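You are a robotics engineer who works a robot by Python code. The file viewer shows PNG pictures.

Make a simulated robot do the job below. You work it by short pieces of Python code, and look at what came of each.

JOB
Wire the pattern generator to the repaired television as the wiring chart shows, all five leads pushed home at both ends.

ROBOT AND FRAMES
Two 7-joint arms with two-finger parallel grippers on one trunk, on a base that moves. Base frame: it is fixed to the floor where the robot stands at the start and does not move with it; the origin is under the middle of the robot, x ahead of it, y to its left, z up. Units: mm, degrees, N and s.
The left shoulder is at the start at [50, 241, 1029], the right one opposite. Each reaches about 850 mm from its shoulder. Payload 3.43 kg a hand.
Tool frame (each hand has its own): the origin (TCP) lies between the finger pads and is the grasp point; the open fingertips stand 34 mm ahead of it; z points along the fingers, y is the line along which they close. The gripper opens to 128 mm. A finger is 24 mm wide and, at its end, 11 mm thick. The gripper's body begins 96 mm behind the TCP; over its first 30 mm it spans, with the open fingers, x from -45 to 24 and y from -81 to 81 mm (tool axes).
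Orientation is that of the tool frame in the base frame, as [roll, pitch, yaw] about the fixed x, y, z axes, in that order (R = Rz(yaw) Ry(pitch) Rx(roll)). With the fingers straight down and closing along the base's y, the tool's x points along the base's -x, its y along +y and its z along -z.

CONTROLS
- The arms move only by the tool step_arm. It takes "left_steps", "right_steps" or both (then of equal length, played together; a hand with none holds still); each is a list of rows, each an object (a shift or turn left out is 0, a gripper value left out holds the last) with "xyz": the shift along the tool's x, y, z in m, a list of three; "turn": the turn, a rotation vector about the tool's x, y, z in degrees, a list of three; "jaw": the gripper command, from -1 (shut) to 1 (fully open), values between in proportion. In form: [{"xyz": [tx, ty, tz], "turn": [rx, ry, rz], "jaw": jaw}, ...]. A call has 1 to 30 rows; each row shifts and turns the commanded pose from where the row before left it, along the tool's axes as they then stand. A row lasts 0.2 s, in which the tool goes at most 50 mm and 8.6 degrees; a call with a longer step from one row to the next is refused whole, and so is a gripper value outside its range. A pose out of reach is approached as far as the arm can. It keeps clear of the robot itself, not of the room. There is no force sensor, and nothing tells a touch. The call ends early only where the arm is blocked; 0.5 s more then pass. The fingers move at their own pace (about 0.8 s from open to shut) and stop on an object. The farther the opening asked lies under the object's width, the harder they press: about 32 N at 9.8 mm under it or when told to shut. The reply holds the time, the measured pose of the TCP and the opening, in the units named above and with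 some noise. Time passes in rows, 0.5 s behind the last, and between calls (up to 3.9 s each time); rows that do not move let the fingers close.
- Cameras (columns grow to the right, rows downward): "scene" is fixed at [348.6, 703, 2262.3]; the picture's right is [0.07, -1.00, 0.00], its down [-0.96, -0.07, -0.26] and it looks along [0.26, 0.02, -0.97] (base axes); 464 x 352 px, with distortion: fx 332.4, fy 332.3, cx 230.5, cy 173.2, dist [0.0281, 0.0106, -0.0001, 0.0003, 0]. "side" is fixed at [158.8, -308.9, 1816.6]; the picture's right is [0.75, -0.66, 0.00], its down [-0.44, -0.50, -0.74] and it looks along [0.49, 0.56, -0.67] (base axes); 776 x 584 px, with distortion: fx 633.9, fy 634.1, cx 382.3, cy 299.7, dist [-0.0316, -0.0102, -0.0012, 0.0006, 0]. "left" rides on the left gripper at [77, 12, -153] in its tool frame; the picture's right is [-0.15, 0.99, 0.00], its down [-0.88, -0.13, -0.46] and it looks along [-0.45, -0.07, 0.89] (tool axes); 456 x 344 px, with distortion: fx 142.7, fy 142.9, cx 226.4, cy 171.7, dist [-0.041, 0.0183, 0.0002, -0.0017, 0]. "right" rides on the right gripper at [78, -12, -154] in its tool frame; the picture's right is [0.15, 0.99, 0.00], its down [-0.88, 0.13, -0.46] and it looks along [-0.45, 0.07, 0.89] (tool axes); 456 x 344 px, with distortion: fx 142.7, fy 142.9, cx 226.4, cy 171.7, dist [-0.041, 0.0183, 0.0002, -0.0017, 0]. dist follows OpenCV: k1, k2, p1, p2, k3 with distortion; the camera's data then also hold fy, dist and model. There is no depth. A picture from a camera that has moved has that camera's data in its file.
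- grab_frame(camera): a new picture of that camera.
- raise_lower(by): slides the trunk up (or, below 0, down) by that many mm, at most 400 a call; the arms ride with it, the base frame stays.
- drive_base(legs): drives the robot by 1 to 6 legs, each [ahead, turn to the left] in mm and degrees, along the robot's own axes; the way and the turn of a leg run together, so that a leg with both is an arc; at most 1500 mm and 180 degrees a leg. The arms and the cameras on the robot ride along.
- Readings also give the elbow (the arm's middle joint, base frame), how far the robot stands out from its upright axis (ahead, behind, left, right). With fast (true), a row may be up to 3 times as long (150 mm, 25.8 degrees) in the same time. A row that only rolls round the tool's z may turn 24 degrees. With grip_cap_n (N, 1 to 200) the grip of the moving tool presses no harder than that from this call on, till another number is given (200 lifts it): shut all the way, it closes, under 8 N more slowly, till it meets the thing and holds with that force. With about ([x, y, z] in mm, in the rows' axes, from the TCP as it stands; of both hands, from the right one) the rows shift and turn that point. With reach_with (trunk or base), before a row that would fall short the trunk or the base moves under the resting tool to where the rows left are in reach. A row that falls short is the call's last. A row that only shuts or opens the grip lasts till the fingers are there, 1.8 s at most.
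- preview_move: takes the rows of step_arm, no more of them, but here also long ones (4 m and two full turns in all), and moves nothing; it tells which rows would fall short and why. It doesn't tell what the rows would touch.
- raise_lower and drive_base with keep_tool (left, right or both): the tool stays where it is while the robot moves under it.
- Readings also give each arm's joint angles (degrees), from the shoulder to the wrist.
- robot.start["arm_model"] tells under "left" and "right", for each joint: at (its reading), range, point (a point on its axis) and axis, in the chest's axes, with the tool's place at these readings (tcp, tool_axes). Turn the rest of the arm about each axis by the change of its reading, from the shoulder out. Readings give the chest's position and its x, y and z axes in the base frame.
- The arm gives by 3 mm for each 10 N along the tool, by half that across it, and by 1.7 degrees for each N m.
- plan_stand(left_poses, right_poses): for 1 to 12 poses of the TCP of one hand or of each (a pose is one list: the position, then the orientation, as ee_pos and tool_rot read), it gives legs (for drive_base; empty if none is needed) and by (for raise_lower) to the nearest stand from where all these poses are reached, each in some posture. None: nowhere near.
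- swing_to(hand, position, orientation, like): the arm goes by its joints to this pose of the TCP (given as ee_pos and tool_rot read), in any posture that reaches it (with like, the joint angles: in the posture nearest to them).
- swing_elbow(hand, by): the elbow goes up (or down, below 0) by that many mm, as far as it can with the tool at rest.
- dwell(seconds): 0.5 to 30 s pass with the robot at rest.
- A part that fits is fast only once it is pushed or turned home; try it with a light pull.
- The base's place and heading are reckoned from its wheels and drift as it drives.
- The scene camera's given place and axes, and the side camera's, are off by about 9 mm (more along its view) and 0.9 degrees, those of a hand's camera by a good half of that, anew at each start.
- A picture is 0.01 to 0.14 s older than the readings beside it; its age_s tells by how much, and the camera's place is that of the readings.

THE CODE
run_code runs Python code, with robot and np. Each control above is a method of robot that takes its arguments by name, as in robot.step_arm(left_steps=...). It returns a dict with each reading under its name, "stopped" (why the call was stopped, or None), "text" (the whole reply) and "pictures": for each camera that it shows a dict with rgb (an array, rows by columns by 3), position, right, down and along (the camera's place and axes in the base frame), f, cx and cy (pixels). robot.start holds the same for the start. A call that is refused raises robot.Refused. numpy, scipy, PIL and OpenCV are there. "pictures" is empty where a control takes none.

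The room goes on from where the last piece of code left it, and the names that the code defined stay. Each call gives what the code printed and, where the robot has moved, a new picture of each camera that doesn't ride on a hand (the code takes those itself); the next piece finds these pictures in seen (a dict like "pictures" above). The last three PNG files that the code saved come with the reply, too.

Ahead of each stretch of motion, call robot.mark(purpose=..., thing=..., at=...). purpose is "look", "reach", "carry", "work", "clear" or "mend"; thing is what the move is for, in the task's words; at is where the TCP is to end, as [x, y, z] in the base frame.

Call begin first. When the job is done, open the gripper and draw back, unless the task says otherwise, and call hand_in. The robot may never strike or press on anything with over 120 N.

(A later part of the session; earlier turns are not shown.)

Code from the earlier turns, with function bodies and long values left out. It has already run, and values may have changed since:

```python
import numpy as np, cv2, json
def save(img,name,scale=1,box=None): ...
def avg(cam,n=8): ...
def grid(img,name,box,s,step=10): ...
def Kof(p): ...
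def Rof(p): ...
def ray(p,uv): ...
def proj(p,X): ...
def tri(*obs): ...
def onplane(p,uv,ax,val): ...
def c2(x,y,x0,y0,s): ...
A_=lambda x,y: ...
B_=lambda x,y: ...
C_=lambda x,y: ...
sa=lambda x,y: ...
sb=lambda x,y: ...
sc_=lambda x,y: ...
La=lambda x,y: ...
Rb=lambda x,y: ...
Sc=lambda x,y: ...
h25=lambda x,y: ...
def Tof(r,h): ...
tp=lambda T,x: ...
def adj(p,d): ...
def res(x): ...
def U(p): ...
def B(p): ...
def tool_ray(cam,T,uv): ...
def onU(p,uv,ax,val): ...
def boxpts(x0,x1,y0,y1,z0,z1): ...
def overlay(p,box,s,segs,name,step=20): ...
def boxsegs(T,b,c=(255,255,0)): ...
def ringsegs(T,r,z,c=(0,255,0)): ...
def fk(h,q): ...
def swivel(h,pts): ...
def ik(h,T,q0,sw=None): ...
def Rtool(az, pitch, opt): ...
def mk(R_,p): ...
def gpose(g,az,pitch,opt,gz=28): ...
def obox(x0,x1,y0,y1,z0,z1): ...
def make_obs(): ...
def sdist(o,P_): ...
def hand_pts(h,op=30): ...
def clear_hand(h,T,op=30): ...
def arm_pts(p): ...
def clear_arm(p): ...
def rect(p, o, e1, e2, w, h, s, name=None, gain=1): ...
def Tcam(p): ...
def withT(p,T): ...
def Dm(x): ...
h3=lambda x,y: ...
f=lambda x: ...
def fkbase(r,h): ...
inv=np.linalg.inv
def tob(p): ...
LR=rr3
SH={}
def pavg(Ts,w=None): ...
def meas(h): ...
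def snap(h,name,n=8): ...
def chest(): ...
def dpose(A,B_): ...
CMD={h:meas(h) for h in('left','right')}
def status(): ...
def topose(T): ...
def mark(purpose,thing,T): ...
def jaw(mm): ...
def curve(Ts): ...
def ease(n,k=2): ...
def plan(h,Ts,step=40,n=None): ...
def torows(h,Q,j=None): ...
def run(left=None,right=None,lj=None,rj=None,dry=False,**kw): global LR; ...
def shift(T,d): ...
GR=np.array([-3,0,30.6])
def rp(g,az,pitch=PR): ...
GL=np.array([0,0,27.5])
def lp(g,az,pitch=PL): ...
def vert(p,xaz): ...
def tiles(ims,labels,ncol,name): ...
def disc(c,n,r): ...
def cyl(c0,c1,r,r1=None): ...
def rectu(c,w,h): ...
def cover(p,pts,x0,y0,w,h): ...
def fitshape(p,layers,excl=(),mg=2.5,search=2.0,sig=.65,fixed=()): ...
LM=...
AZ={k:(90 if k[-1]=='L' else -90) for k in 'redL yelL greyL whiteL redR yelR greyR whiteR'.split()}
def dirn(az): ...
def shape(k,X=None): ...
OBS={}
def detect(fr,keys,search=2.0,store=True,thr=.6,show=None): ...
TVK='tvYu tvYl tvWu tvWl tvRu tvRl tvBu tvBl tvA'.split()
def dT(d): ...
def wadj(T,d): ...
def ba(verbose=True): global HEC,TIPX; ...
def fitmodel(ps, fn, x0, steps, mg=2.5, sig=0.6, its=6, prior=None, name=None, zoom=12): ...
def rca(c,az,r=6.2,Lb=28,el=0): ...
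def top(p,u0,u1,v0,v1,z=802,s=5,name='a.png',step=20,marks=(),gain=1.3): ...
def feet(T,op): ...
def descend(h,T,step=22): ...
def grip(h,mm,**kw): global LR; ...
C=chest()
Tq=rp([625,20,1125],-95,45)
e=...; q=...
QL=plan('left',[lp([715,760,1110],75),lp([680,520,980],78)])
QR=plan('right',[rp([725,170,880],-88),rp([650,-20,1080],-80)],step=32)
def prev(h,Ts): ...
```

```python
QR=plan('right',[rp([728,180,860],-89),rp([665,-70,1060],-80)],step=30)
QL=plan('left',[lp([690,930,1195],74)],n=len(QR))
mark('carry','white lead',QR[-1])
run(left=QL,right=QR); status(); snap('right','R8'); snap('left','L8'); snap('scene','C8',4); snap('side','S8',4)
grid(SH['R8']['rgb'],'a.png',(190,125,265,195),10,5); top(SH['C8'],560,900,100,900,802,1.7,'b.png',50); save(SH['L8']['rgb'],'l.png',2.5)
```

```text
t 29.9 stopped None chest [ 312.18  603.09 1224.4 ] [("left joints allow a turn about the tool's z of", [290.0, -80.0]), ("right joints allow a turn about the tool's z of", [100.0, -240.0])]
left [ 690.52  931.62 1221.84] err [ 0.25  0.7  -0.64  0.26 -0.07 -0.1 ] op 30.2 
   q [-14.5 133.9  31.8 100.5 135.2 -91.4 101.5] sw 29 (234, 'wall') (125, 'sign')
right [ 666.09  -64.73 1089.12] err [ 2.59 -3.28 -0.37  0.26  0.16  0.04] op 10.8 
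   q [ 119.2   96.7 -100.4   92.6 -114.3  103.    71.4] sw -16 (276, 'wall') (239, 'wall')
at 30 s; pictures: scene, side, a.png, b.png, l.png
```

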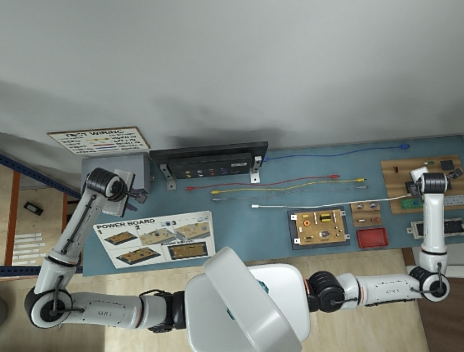

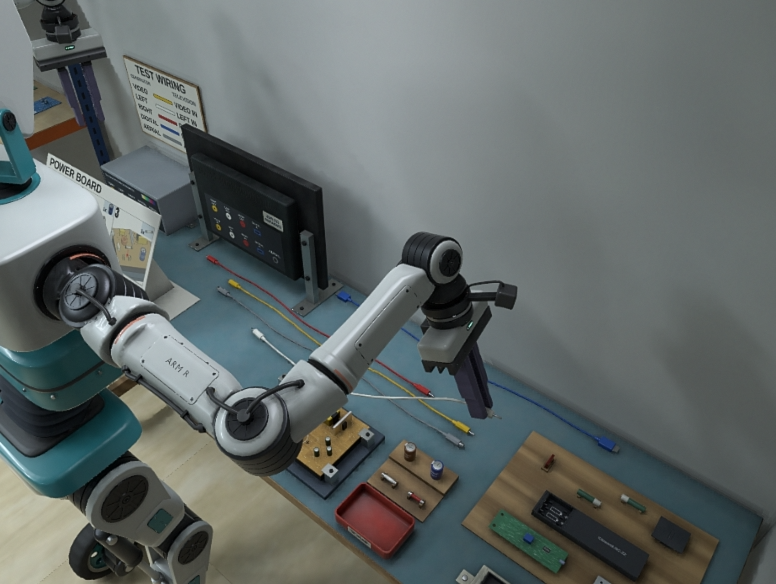

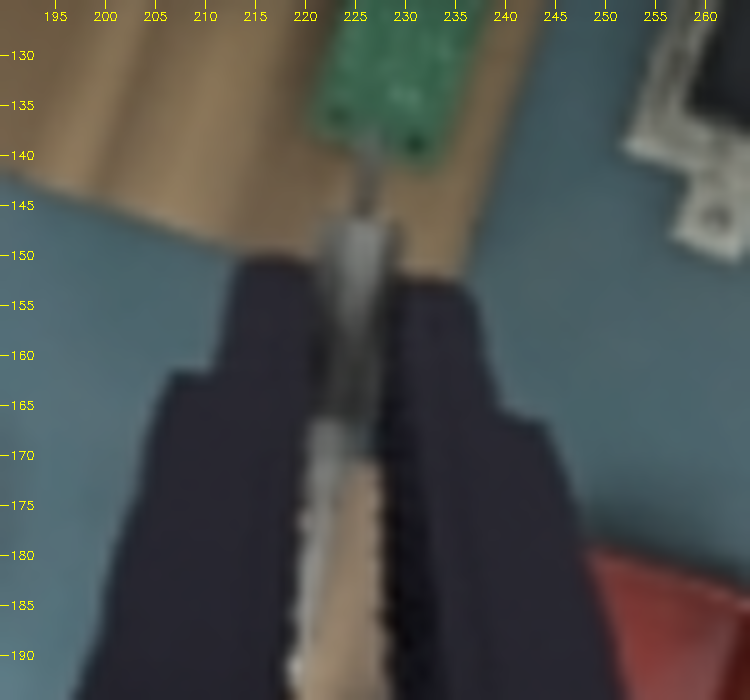

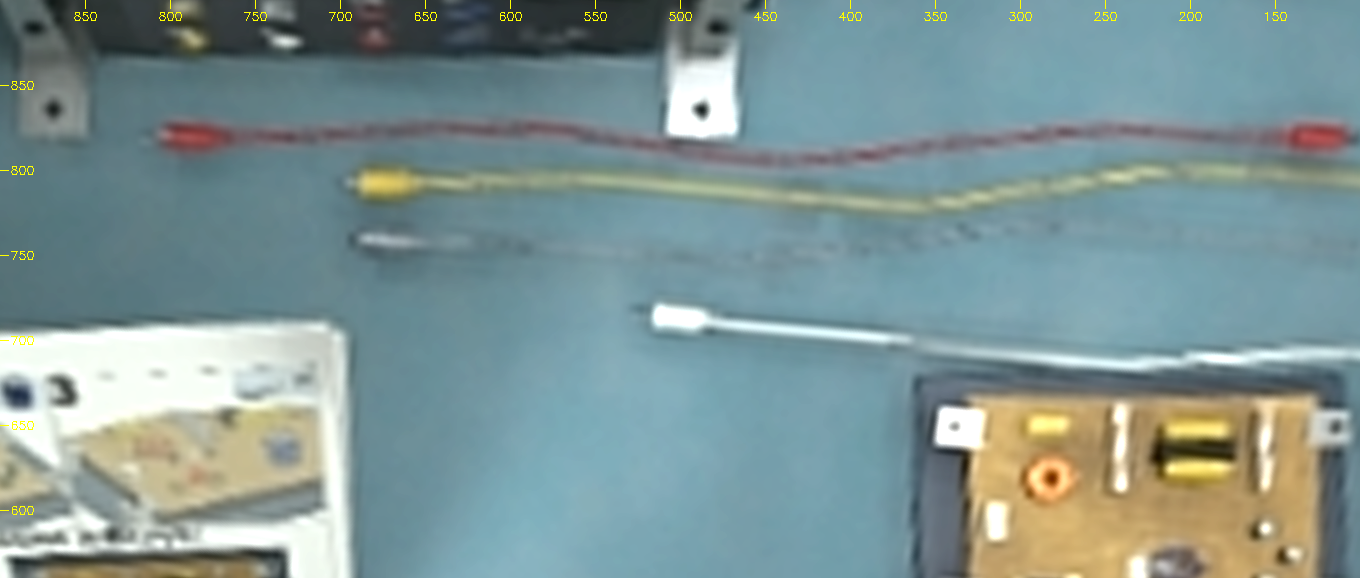

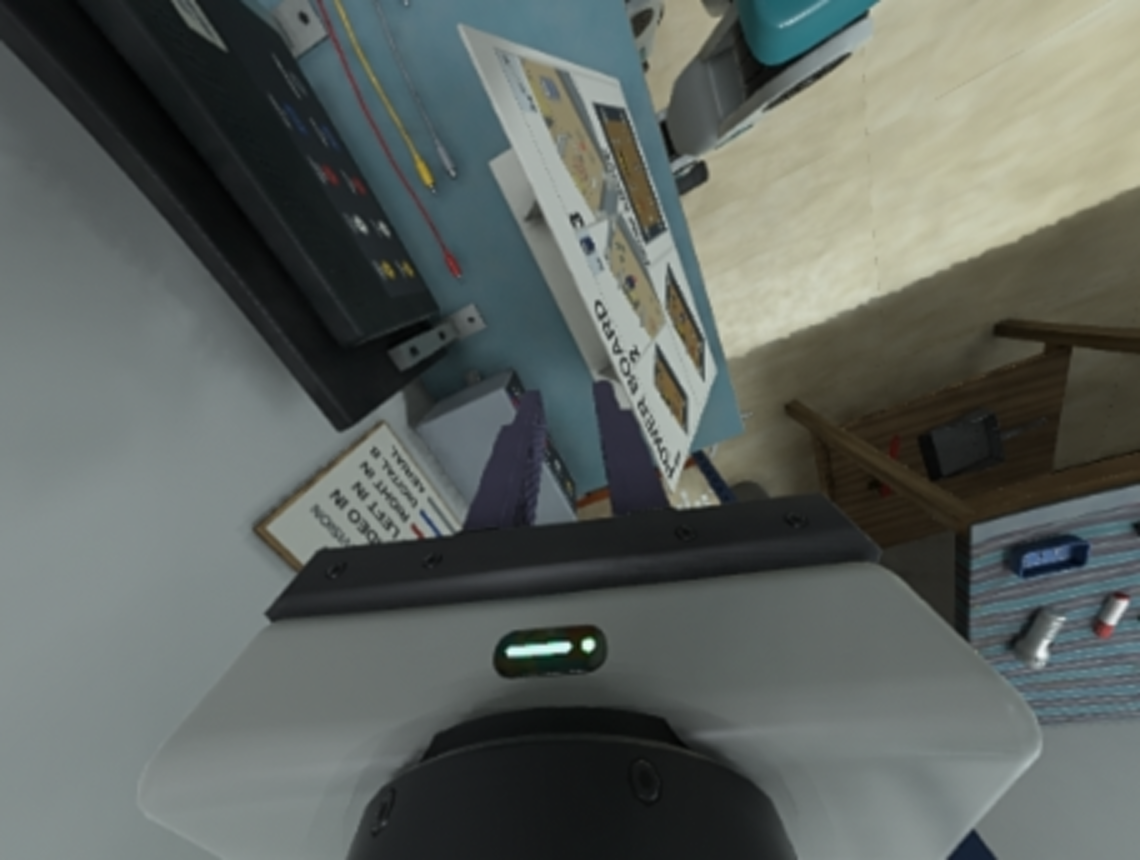

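```python
C=chest()
for Tl,sw in((lp([690,540,1110],80),25),(lp([690,560,1130],76),20)):
    qh,e=ik('left',inv(C)@Tl,np.array([110,0,-110,80,110,-70,150.]),sw); print(qh,e)
    q0=np.array(LR['left_joint angles'])
    print([(clear_hand('left',C@fk('left',q0+(qh-q0)*t)[0],30)[0],clear_arm(tp(C,fk('left',q0+(qh-q0)*t)[1]))[0]) for t in np.linspace(0,1,11)])
for sw in(10,25,40): print(ik('left',inv(C)@lp([713,495,805],84),np.array([90,0,-120,80,100,-60,150.]),sw))
top(SH['S8'],640,800,300,600,803,4,'a.png',20)
```

```text
[120.19   1.39 -96.47  86.09 121.21 -85.2  160.27] 6.522298154980953e-12
[(126, 234), (122, 272), (98, 287), (72, 230), (67, 164), (82, 114), (76, 88), (93, 86), (119, 130), (141, 180), (139, 234)]
[118.9    5.02 -91.96  87.52 119.53 -90.05 156.67] 2.387693446805779e-13
[(126, 234), (123, 272), (101, 287), (74, 239), (66, 176), (77, 125), (88, 97), (98, 89), (107, 127), (126, 180), (130, 232)]
(array([  81.12,  -10.54, -109.75,   70.98,   87.9 ,  -68.18,  165.47]), np.float64(2.4691135291426314e-12))
(array([  89.06,  -14.17, -120.38,   70.98,  100.36,  -59.38,  164.77]), np.float64(5.110264755083202e-13))
(array([  96.33,  -19.15, -130.62,   70.98,  114.33,  -50.95,  161.56]), np.float64(2.2571988167566624e-13))
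at 30 s; pictures: a.png
```

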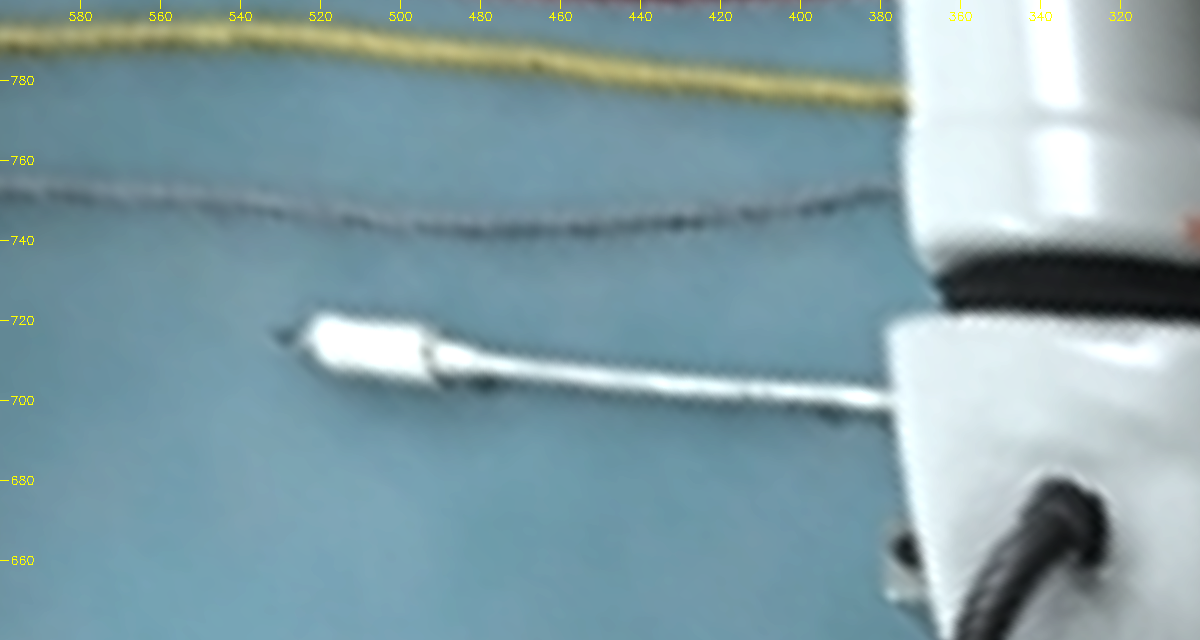

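```python
Tl=lp([690,540,1110],78); qh,e=ik('left',inv(C)@Tl,np.array([110,0,-110,80,110,-70,150.]),25)
mark('reach','white lead',Tl); pos,ori=topose(Tl)
LR=robot.swing_to(hand='left',position=pos,orientation=ori,like=qh.tolist()); CMD['left']=Tl.copy(); status()
snap('left','L9'); save(SH['L9']['rgb'],'l.png',2.5)
prev('left',[lp([712,503,880],82),lp([712,503,805],82),lp([715,520,900],70),lp([760,700,960],15),lp([770,1000,960],0),lp([768,1141,843],0),lp([793,1141,843],0),lp([793,1190,843],0)])
```

```text
t 35.4 stopped None chest [ 311.89  601.93 1225.9 ] []
left [ 690.47  540.19 1138.04] err [ 0.27 -0.75  0.56  0.19 -0.15 -0.11] op 30.2 
   q [118.    1.5 -94.3  86.2 118.7 -87.  159.3] sw 22 (230, 'sign') (138, 'housing')
right [ 664.48  -64.61 1087.87] err [ 0.98 -3.16 -1.62  0.36  0.18  0.08] op 10.8 
   q [ 123.2   97.  -104.3   92.8 -114.9  103.1   71.4] sw -16 (276, 'wall') (240, 'wall')
every row is in reach
at 35 s; pictures: scene, side, l.png
```

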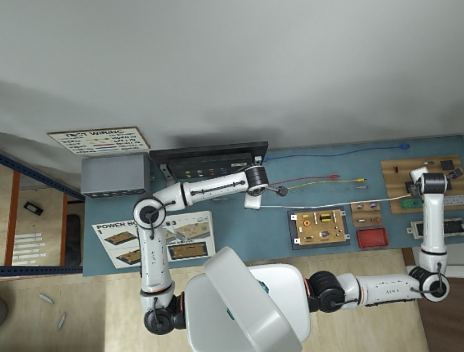

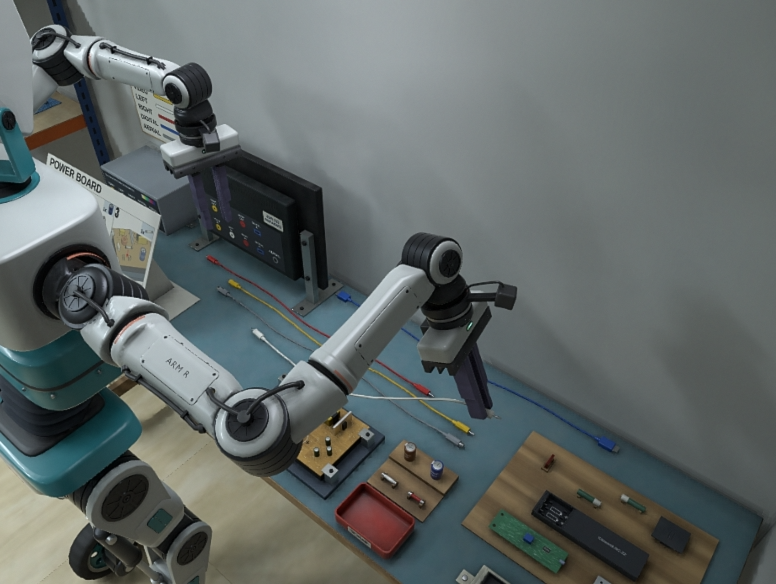

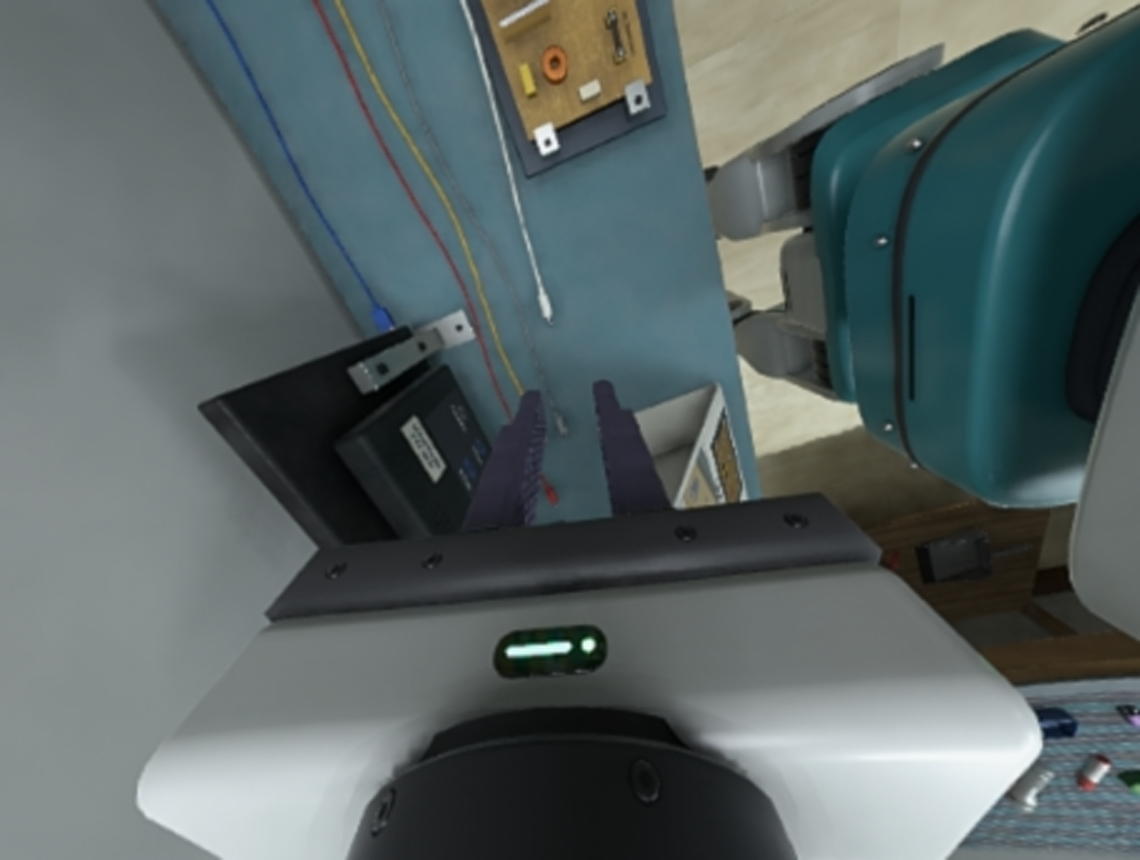

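```python
Th=lp([712,503,875],82); mark('reach','white lead',Th)
run(left=plan('left',[Th]),lj={0:24}); status()
p=snap('left','L10'); save(p['rgb'],'l.png',3)
rect(p,[848.2,820,990],[0,-1,0],[0,0,-1],290,130,4.5,'b.png',gain=1.8)
x=fitmodel(p,lambda x:(rca([x[0],x[1],805],x[2],5.7,28),[]),[713,507,83],[.4,.4,1.5],name='a.png',mg=1.5); print(x)
```

```text
t 37.5 stopped None chest [ 311.89  601.93 1226.4 ] [("left joints allow a turn about the tool's z of", [330.0, -10.0])]
left [712.2  504.53 901.78] err [ 0.07  0.58 -0.7   0.05 -0.09 -0.03] op 24.3 
   q [  95.5   -9.1 -113.    78.8  101.2  -66.   164.6] sw 22 (91, 'sign') (70, 'housing')
right [ 664.47  -64.67 1087.97] err [ 0.97 -3.22 -1.52  0.36  0.19  0.07] op 10.8 
   q [ 123.2   97.  -104.4   92.8 -114.9  103.1   71.5] sw -16 (276, 'wall') (241, 'wall')
[711.39 500.99  83.64]
at 37 s; pictures: scene, side, l.png, b.png, a.png
```

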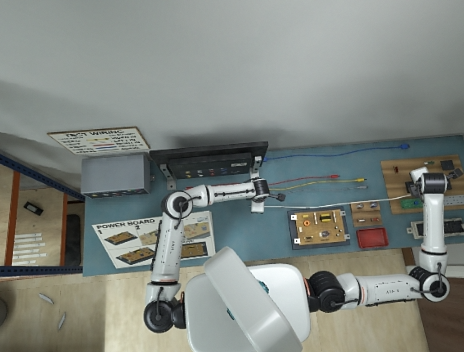

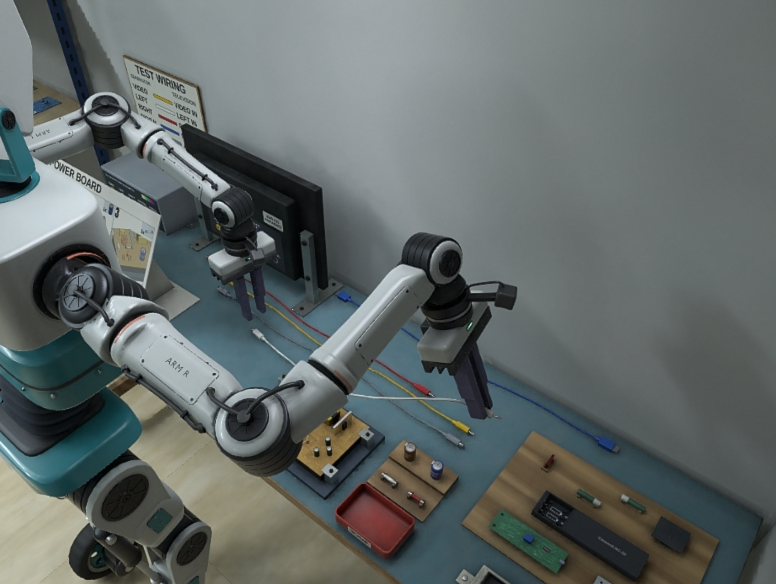

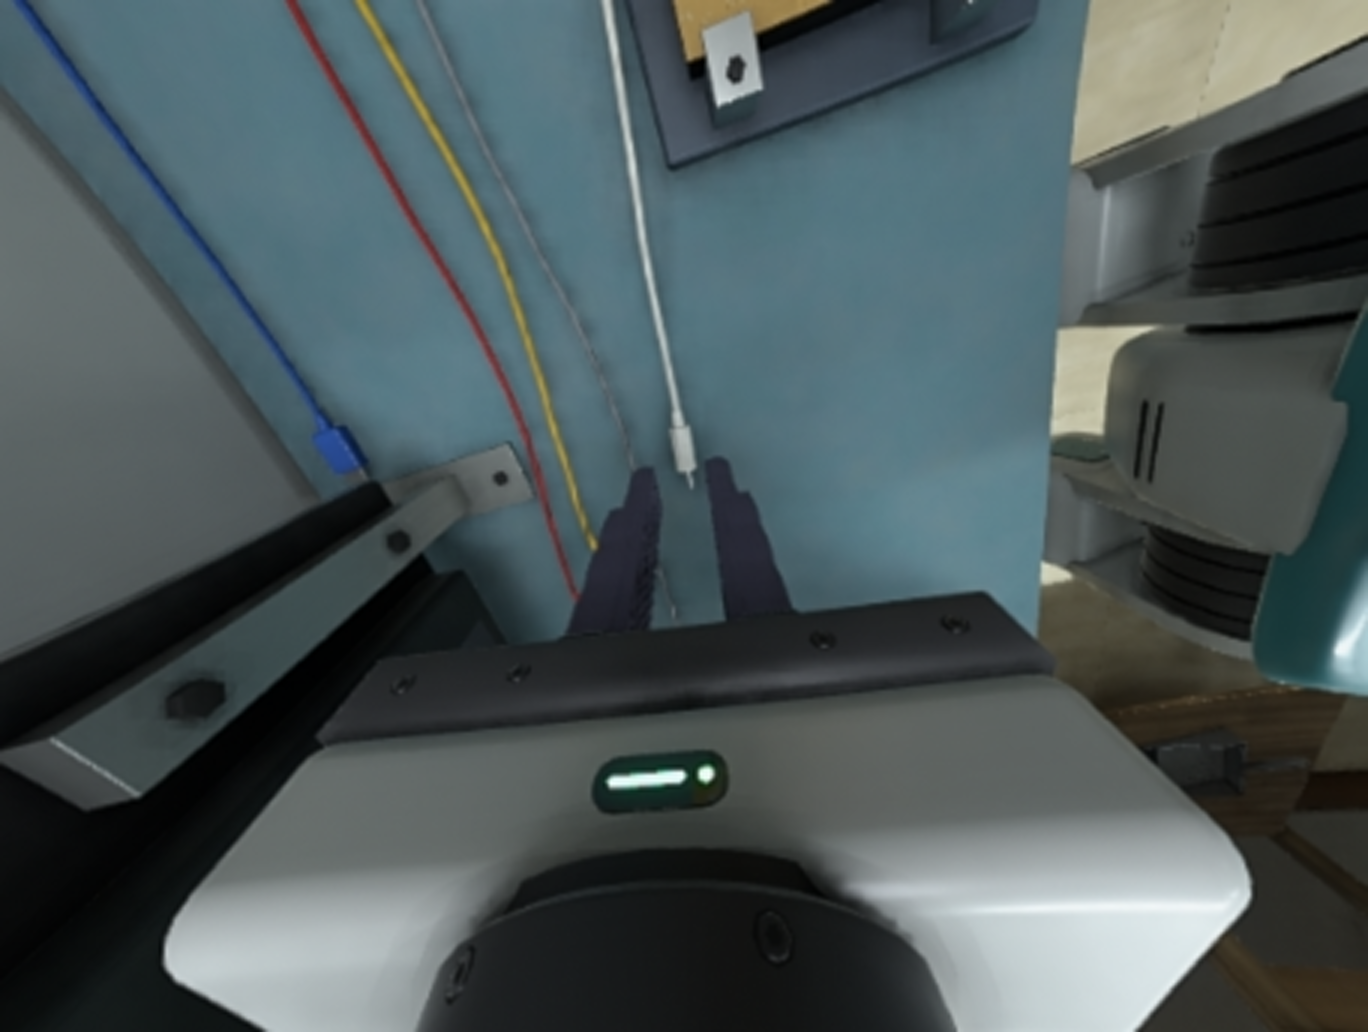

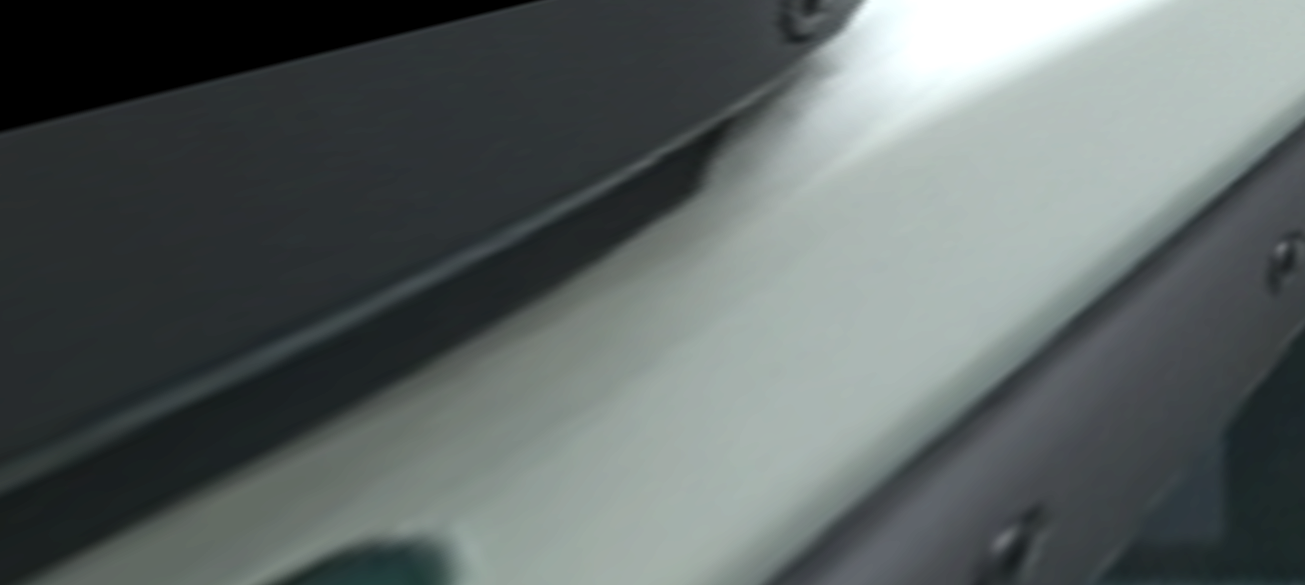

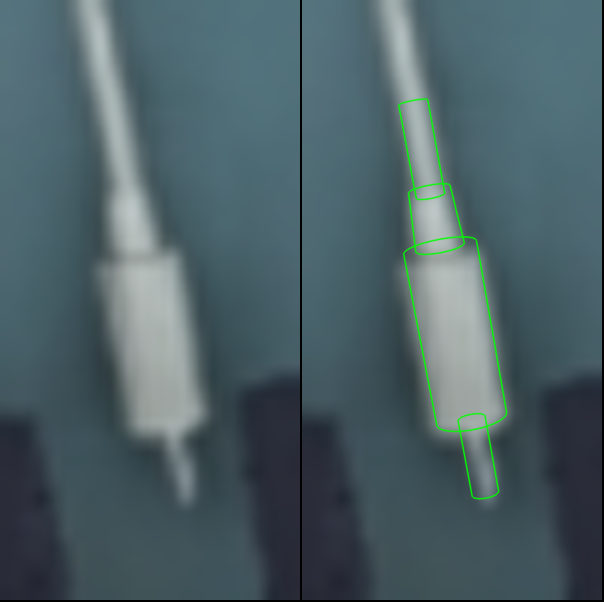

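```python
def shape(k,X=None):
    X=LM[k] if X is None else X
    if k[:2]=='tv' or k[:3]=='gen':
        ex=[rectu(X+[0,0,24],50,22)]
        if 'B' in k: return [rectu(X,25,15),rectu(X,14,5)],ex
        if k[-1]=='A': return [disc(X,[1,0,0],9),disc(X,[1,0,0],5.5)],ex
        return [disc(X,[1,0,0],10),disc(X,[1,0,0],3)],ex
    if k in AZ:
        d=dirn(AZ[k]); return [cyl(X-14*d,X-23*d,3.8,3.2),cyl(X-14*d,X+14*d,5.8)],[cyl(X+16*d,X+30*d,3),cyl(X-25*d,X-40*d,4)]
    n=[1,0,0] if k[:5]=='screw' else [0,0,1]; n=np.array(n,float)
    return [cyl(X-n,X+n,4.2)],[]
LM['whiteL2']=np.array([711.4,502,805]); AZ['whiteL2']=83.6
LM['screwR']=np.array([860.7,488.4,875.6]); LM['screwR2']=np.array([860.7,488.4,971.]); LM['screwL2']=np.array([860.6,868.1,971.])
sh=[[],[]]
detect('L9',['whiteL2','footR','brFL','brNL','screwR','screwR2'],show=sh,search=3); detect('L10',['whiteL2','footR','brFL','screwR'],show=sh,search=3)
detect('L8',TVK[:4]+['footL','footR','screwL','screwL2'],show=sh); detect('L4',['screwL2'],show=sh,search=3); detect('L5',['screwL2'],show=sh,search=3)
detect('S8',['whiteL2'],show=sh,search=3); detect('S0',['screwR','screwR2','screwL2'],show=sh,search=3); detect('R4',['screwR'],show=sh,search=3)
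tiles(sh[0],sh[1],9,'a.png')
for k in[('R3','tvRu'),('R4','redL'),('L3','redR'),('L4','tvBu'),('S0','tvRu'),('S0','yelL')]: OBS.pop(k,None)
ba()
```

```text
cost 41.3 440 tipx 11.82
left [  80.73   12.13 -161.43] [-0.03  0.48 -9.22  0.34 -0.28  0.06] sd [0.57 0.86 1.17 0.1  0.1  0.08]
right [  76.22  -10.59 -154.1 ] [ 0.74  1.89  0.51 -0.08  0.8   0.06] sd [0.55 0.87 1.07 0.12 0.09 0.09]
L10 [-0.02  0.22  0.12  0.01  0.    0.  ] rms 0.16
L3 [ 0.02  0.14 -0.   -0.01  0.    0.01] rms 0.17
L4 [ 0.1   0.07  0.04 -0.04 -0.03  0.01] rms 0.07
L5 [-0.02 -0.16  0.27 -0.05  0.    0.  ] rms 0.06
L8 [-0.15 -0.08 -0.09  0.    0.04 -0.  ] rms 0.07
L9 [-0.1   0.15 -0.34  0.05  0.02 -0.03] rms 0.12
R3 [-0.06 -0.11  0.24 -0.03 -0.02 -0.03] rms 0.23
R4 [ 0.23 -0.14 -0.31 -0.1  -0.01  0.  ] rms 0.13
R5 [-0.17  0.16 -0.26  0.02  0.01 -0.01] rms 0.09
R6 [ 0.19 -0.27  0.35 -0.01 -0.01  0.02] rms 0.17
brFL [643.06 348.41 835.01] [0.52 0.7  1.29]
brFR [643.43 128.25 835.  ] [0.56 0.76 1.29]
brNL [543.02 348.62 835.  ] [0.66 0.82 1.29]
brNR [543.5  128.25 835.01] [0.74 0.81 1.29]
footL [833.63 868.55 801.22] [0.73 0.64 1.4 ]
footR [833.49 488.54 801.22] [0.51 0.52 1.39]
genA [815.85 999.55 843.54] [ 5.47  3.01 13.91]
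genR [ 818.16 1096.27  843.54] [ 5.54  1.09 13.91]
genW [ 810.94 1141.53  843.54] [ 5.36  1.33 13.91]
genY [ 814.71 1189.21  843.54] [ 5.47  2.31 13.91]
redL [816.81 787.87 803.08] [0.77 0.75 1.41]
redR [816.87 128.37 803.  ] [0.65 0.82 1.43]
screwL [860.54 868.61 874.73] [0.73 0.6  1.51]
screwL2 [860.35 868.37 975.52] [0.71 0.58 1.39]
screwR [860.41 488.1  875.12] [0.9  0.89 1.88]
screwR2 [861.27 489.04 973.75] [1.   0.81 1.73]
tvA [848.31 578.47 890.77] [0.55 0.58 1.31]
tvBl [848.25 628.57 890.78] [0.5  0.52 1.31]
tvBu [848.24 628.58 945.91] [0.51 0.53 1.26]
tvRl [848.2  678.65 890.8 ] [0.48 0.5  1.3 ]
tvRu [848.21 678.65 945.91] [0.49 0.51 1.26]
tvWl [848.13 728.74 890.79] [0.5 0.5 1.3]
tvWu [848.11 728.76 945.88] [0.5  0.5  1.26]
tvYl [848.08 778.81 890.78] [0.54 0.51 1.31]
tvYu [848.09 778.82 945.92] [0.54 0.52 1.26]
whiteL [733.21 863.1  803.39] [0.72 0.79 1.4 ]
whiteL2 [711.1  502.46 806.65] [0.78 1.1  2.06]
whiteR [733.86 201.22 803.34] [0.52 0.76 1.4 ]
yelL [790.38 672.94 803.36] [0.66 0.69 1.39]
yelR [790.99  12.84 803.33] [0.73 1.04 1.38]
outliers [('R3', 'whiteR', [0.7, 0.2])]
at 37 s; pictures: a.png
```

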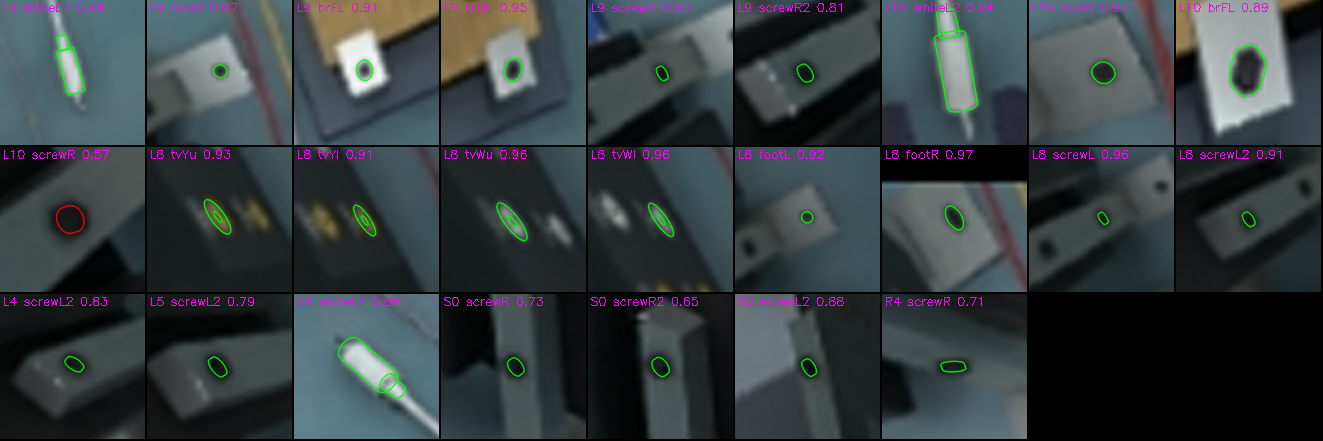

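```python
g=np.array([711.3,501.3,804.0])-6*dirn(83.6); Tg=lp(g-[0,.5,0],83.2)
mark('reach','white lead',Tg)
run(left=descend('left',Tg)); status(); p=snap('left','L11')
grid(p['rgb'],'a.png',(190,135,265,205),14,5); save(p['rgb'],'l.png',2.5)
x=fitmodel(p,lambda x:(rca([x[0],x[1],803.3],x[2],5.8,28)[:3],[]),[711.3,501.3,83.6],[.4,.4,1.5],name='b.png',mg=1.); print(x)
```

```text
t 38.9 stopped None chest [ 312.87  604.2  1221.5 ] [("left joints allow a turn about the tool's z of", [330.0, -10.0])]
left [711.97 496.74 833.43] err [ 1.23  0.95  1.94  0.1   0.   -0.17] op 23.9 
   q [  88.5  -13.4 -118.5   71.8   98.5  -61.1  164.5] sw 23 (46, 'sign') (70, 'housing')
right [ 664.49  -62.85 1088.97] err [ 1.   -1.4  -0.52  0.14  0.22 -0.03] op 10.8 
   q [ 123.5   96.7 -103.9   92.6 -114.9  103.8   71.2] sw -17 (275, 'wall') (240, 'wall')
[711.61 499.86  85.02]
at 39 s; pictures: scene, side, a.png, l.png, b.png
```

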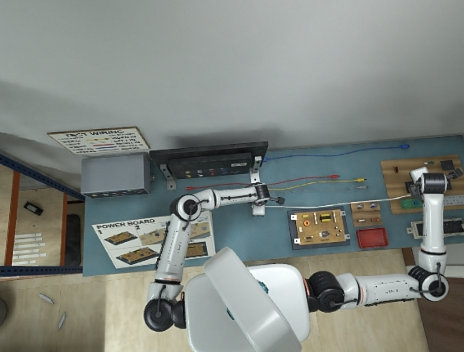

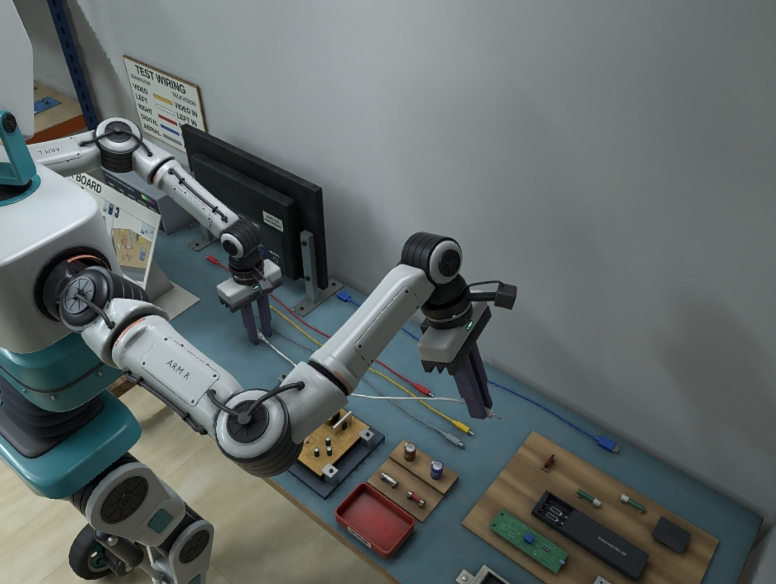

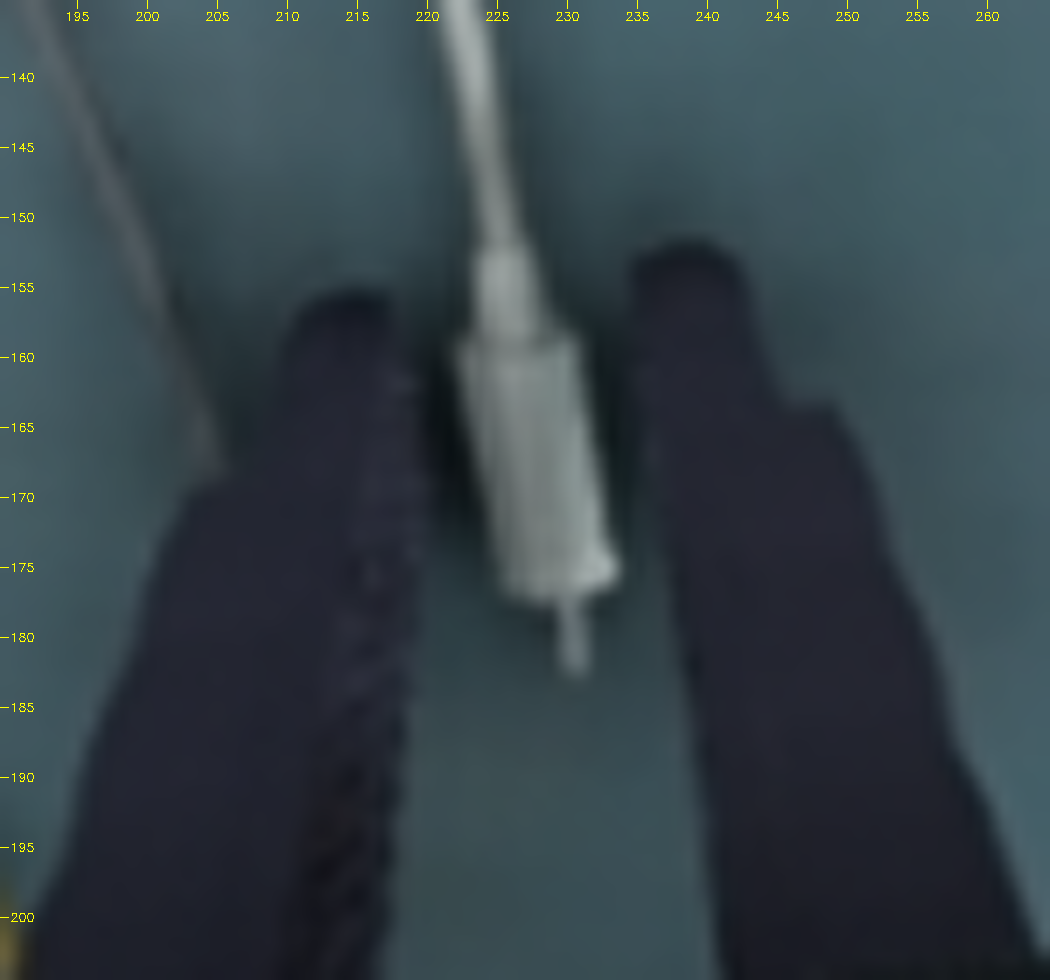

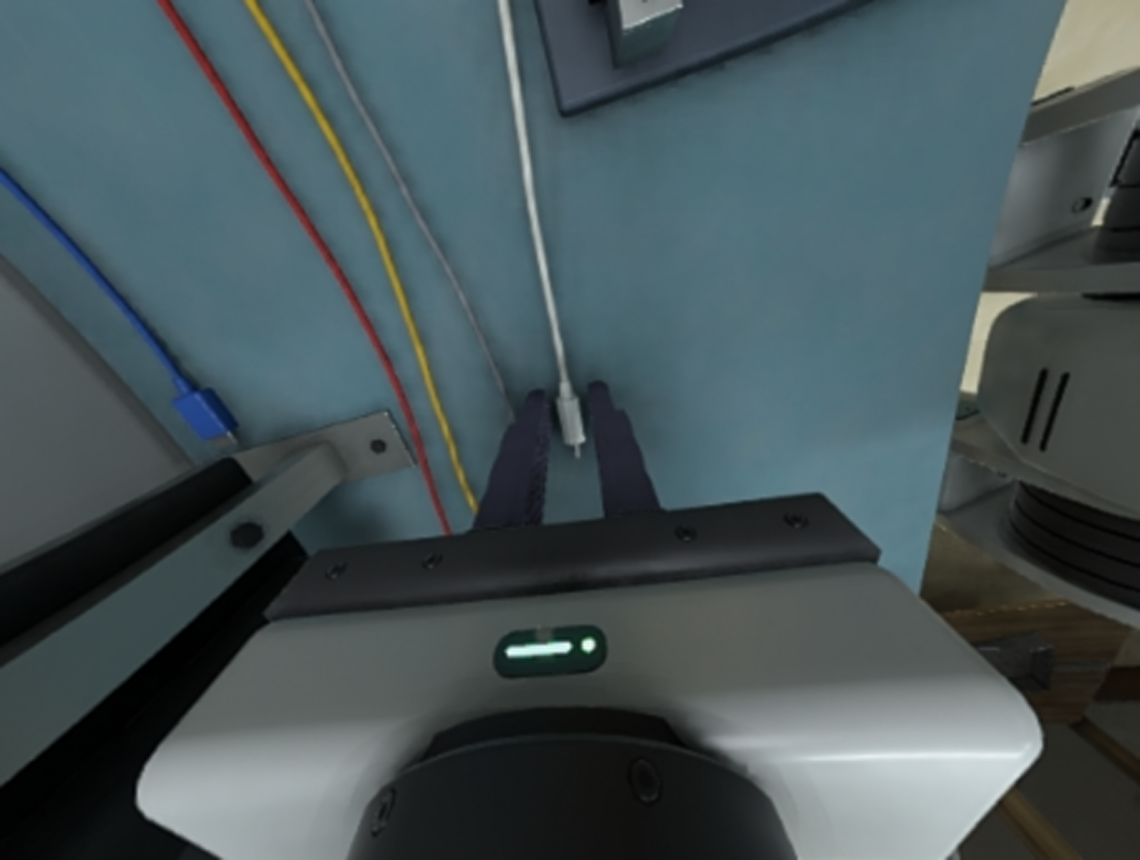

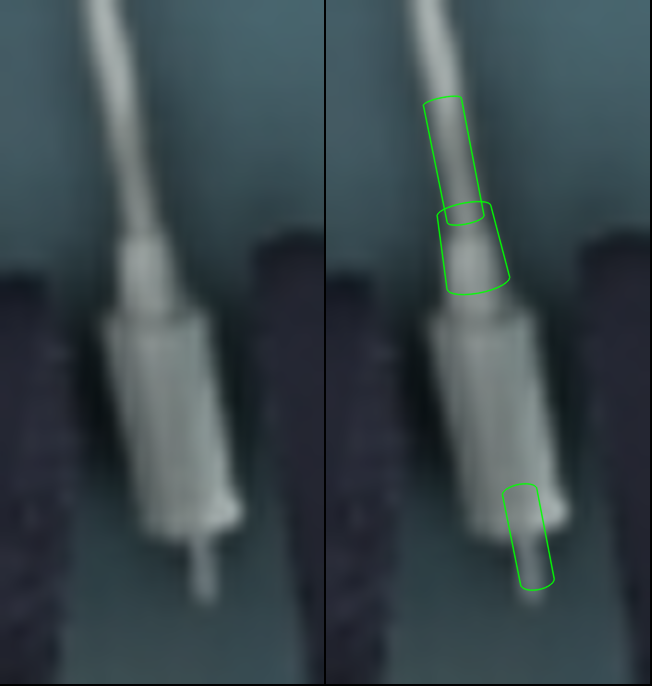

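```python
grip('left',0); status(); p=snap('left','L12')
grid(p['rgb'],'a.png',(190,135,265,205),14,5)
QL=plan('left',[lp([714,505,860],80),lp([745,620,965],30),lp([770,800,985],0),lp([765,1060,965],0)],step=40)
QR=plan('right',[rp([690,60,1050],-75),rp([745,300,1010],-40),rp([765,520,985],0)],n=len(QL))
print(len(QL),len(QR)); print([round(np.linalg.norm(tp(a,GL)-tp(b,GR))) for a,b in zip(QL,QR)])
run(left=QL,right=QR,dry=True)
```

```text
t 39.7 stopped None chest [ 312.84  604.   1221.3 ] [("left joints allow a turn about the tool's z of", [330.0, -10.0])]
left [712.21 494.84 834.02] err [ 1.46 -0.95  2.54  0.34 -0.04  0.29] op 10.8 
   q [  88.5  -13.5 -118.5   71.6   98.5  -61.3  164.9] sw 23 (46, 'sign') (70, 'housing')
right [ 664.27  -63.14 1088.58] err [ 0.78 -1.69 -0.92  0.19  0.23 -0.  ] op 10.8 
   q [ 123.5   96.7 -103.9   92.6 -114.9  103.8   71.2] sw -17 (275, 'wall') (241, 'wall')
22 22
[608, 583, 553, 527, 505, 485, 467, 452, 440, 431, 431, 440, 454, 467, 477, 487, 497, 508, 518, 529, 537, 540]
left 22 rows; least clearance (47, 'sign')
right 22 rows; least clearance (69, 'housing')
every row is in reach
at 40 s; pictures: scene, side, a.png
```

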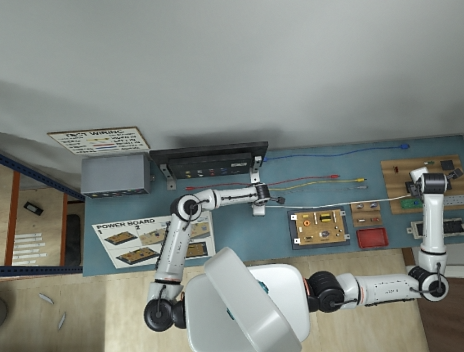

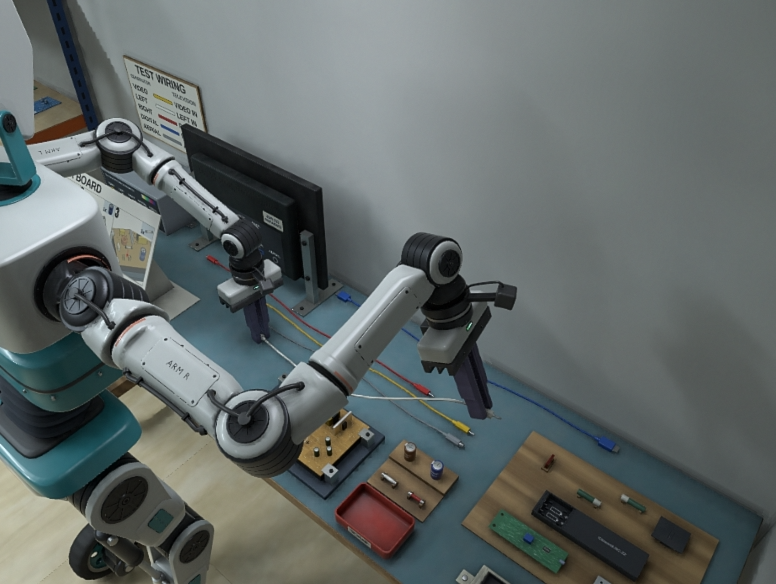

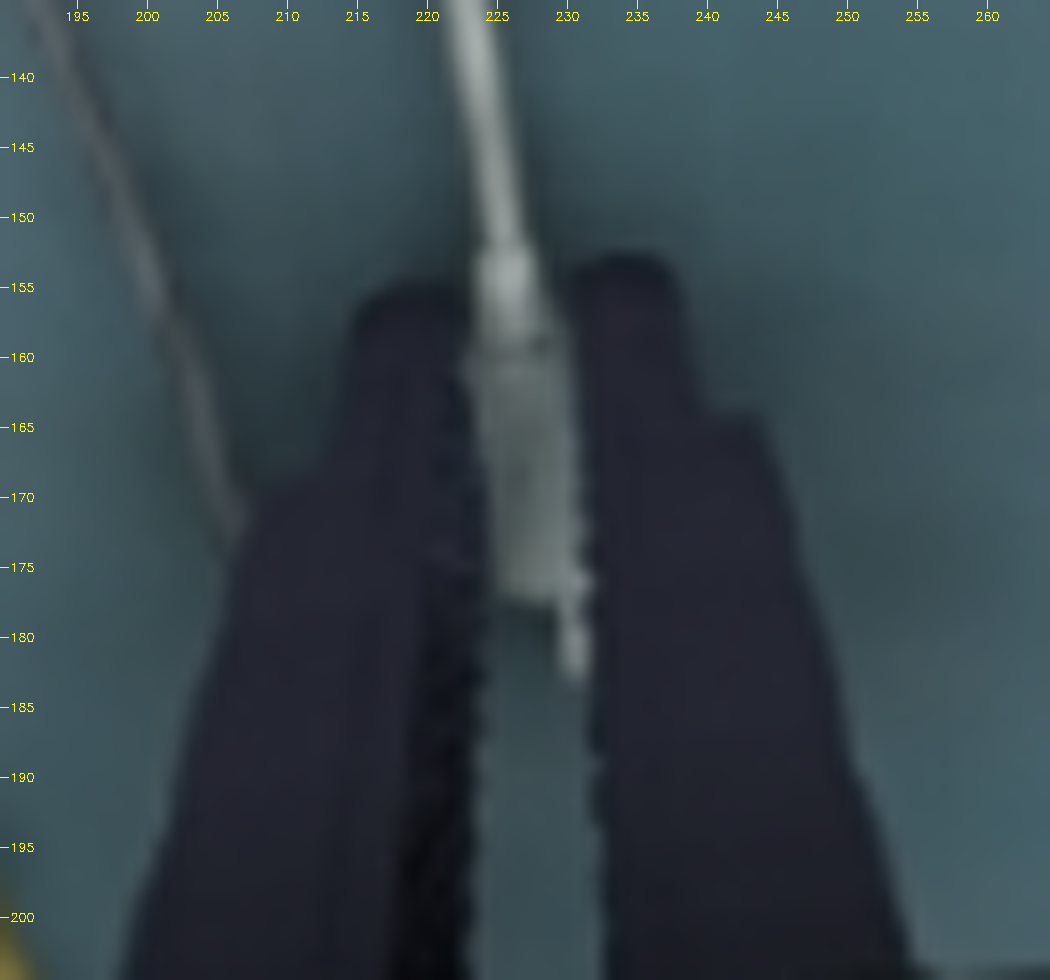

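```python
QL=plan('left',[lp([714,505,860],80),lp([745,620,965],30),lp([768,800,975],0),lp([768,1000,950],0),lp([762,1135,890],0)],step=38)
QR=plan('right',[rp([690,60,1050],-75),rp([735,300,1010],-40),rp([742,500,940],0),rp([745,620,898],0)],n=len(QL))
print(len(QL),len(QR),[round(np.linalg.norm(tp(a,GL)-tp(b,GR))) for a,b in zip(QL,QR)])
print([clear_hand('left',T,11)[0] for T in QL],[clear_hand('right',T,11)[0] for T in QR])
k=int(np.argmin([abs(T[1,3]-950) for T in QL]))+1
mark('carry','white lead',QL[-1])
run(left=QL[:k],right=QR[:k]); status(); snap('left','L13'); snap('right','R13')
save(SH['L13']['rgb'],'l.png',3); save(SH['R13']['rgb'],'r.png',3)
```

```text
26 26 [609, 583, 553, 526, 501, 479, 459, 441, 425, 412, 403, 404, 413, 425, 438, 449, 459, 471, 481, 491, 498, 505, 509, 513, 515, 515]
[70, 69, 65, 61, 57, 54, 52, 50, 51, 52, 46, 49, 47, 46, 46, 47, 45, 52, 59, 52, 47, 41, 36, 32, 25, 26] [240, 228, 211, 196, 185, 177, 173, 169, 165, 161, 157, 153, 148, 139, 131, 128, 121, 110, 104, 96, 94, 93, 65, 36, 16, 6]
t 44.2 stopped None chest [ 311.15  603.57 1223.2 ] [("left joints allow a turn about the tool's z of", [200.0, -140.0]), ("right joints allow a turn about the tool's z of", [80.0, -280.0])]
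left [768.36 965.29 983.75] err [-0.6  -1.01 -0.4   0.08  0.33 -0.02] op 10.8 
   q [ 104.7   59.5 -110.3   95.4   98.   -83.7   32. ] sw 11 (120, 'screen') (52, 'gen')
right [733.6  475.49 977.96] err [ 0.82 -1.69  0.06  0.2   0.04  0.05] op 10.8 
   q [ 104.4   38.5 -110.6  128.5 -110.8   76.6   99.8] sw 15 (206, 'screen') (96, 'housing')
at 44 s; pictures: scene, side, l.png, r.png
```

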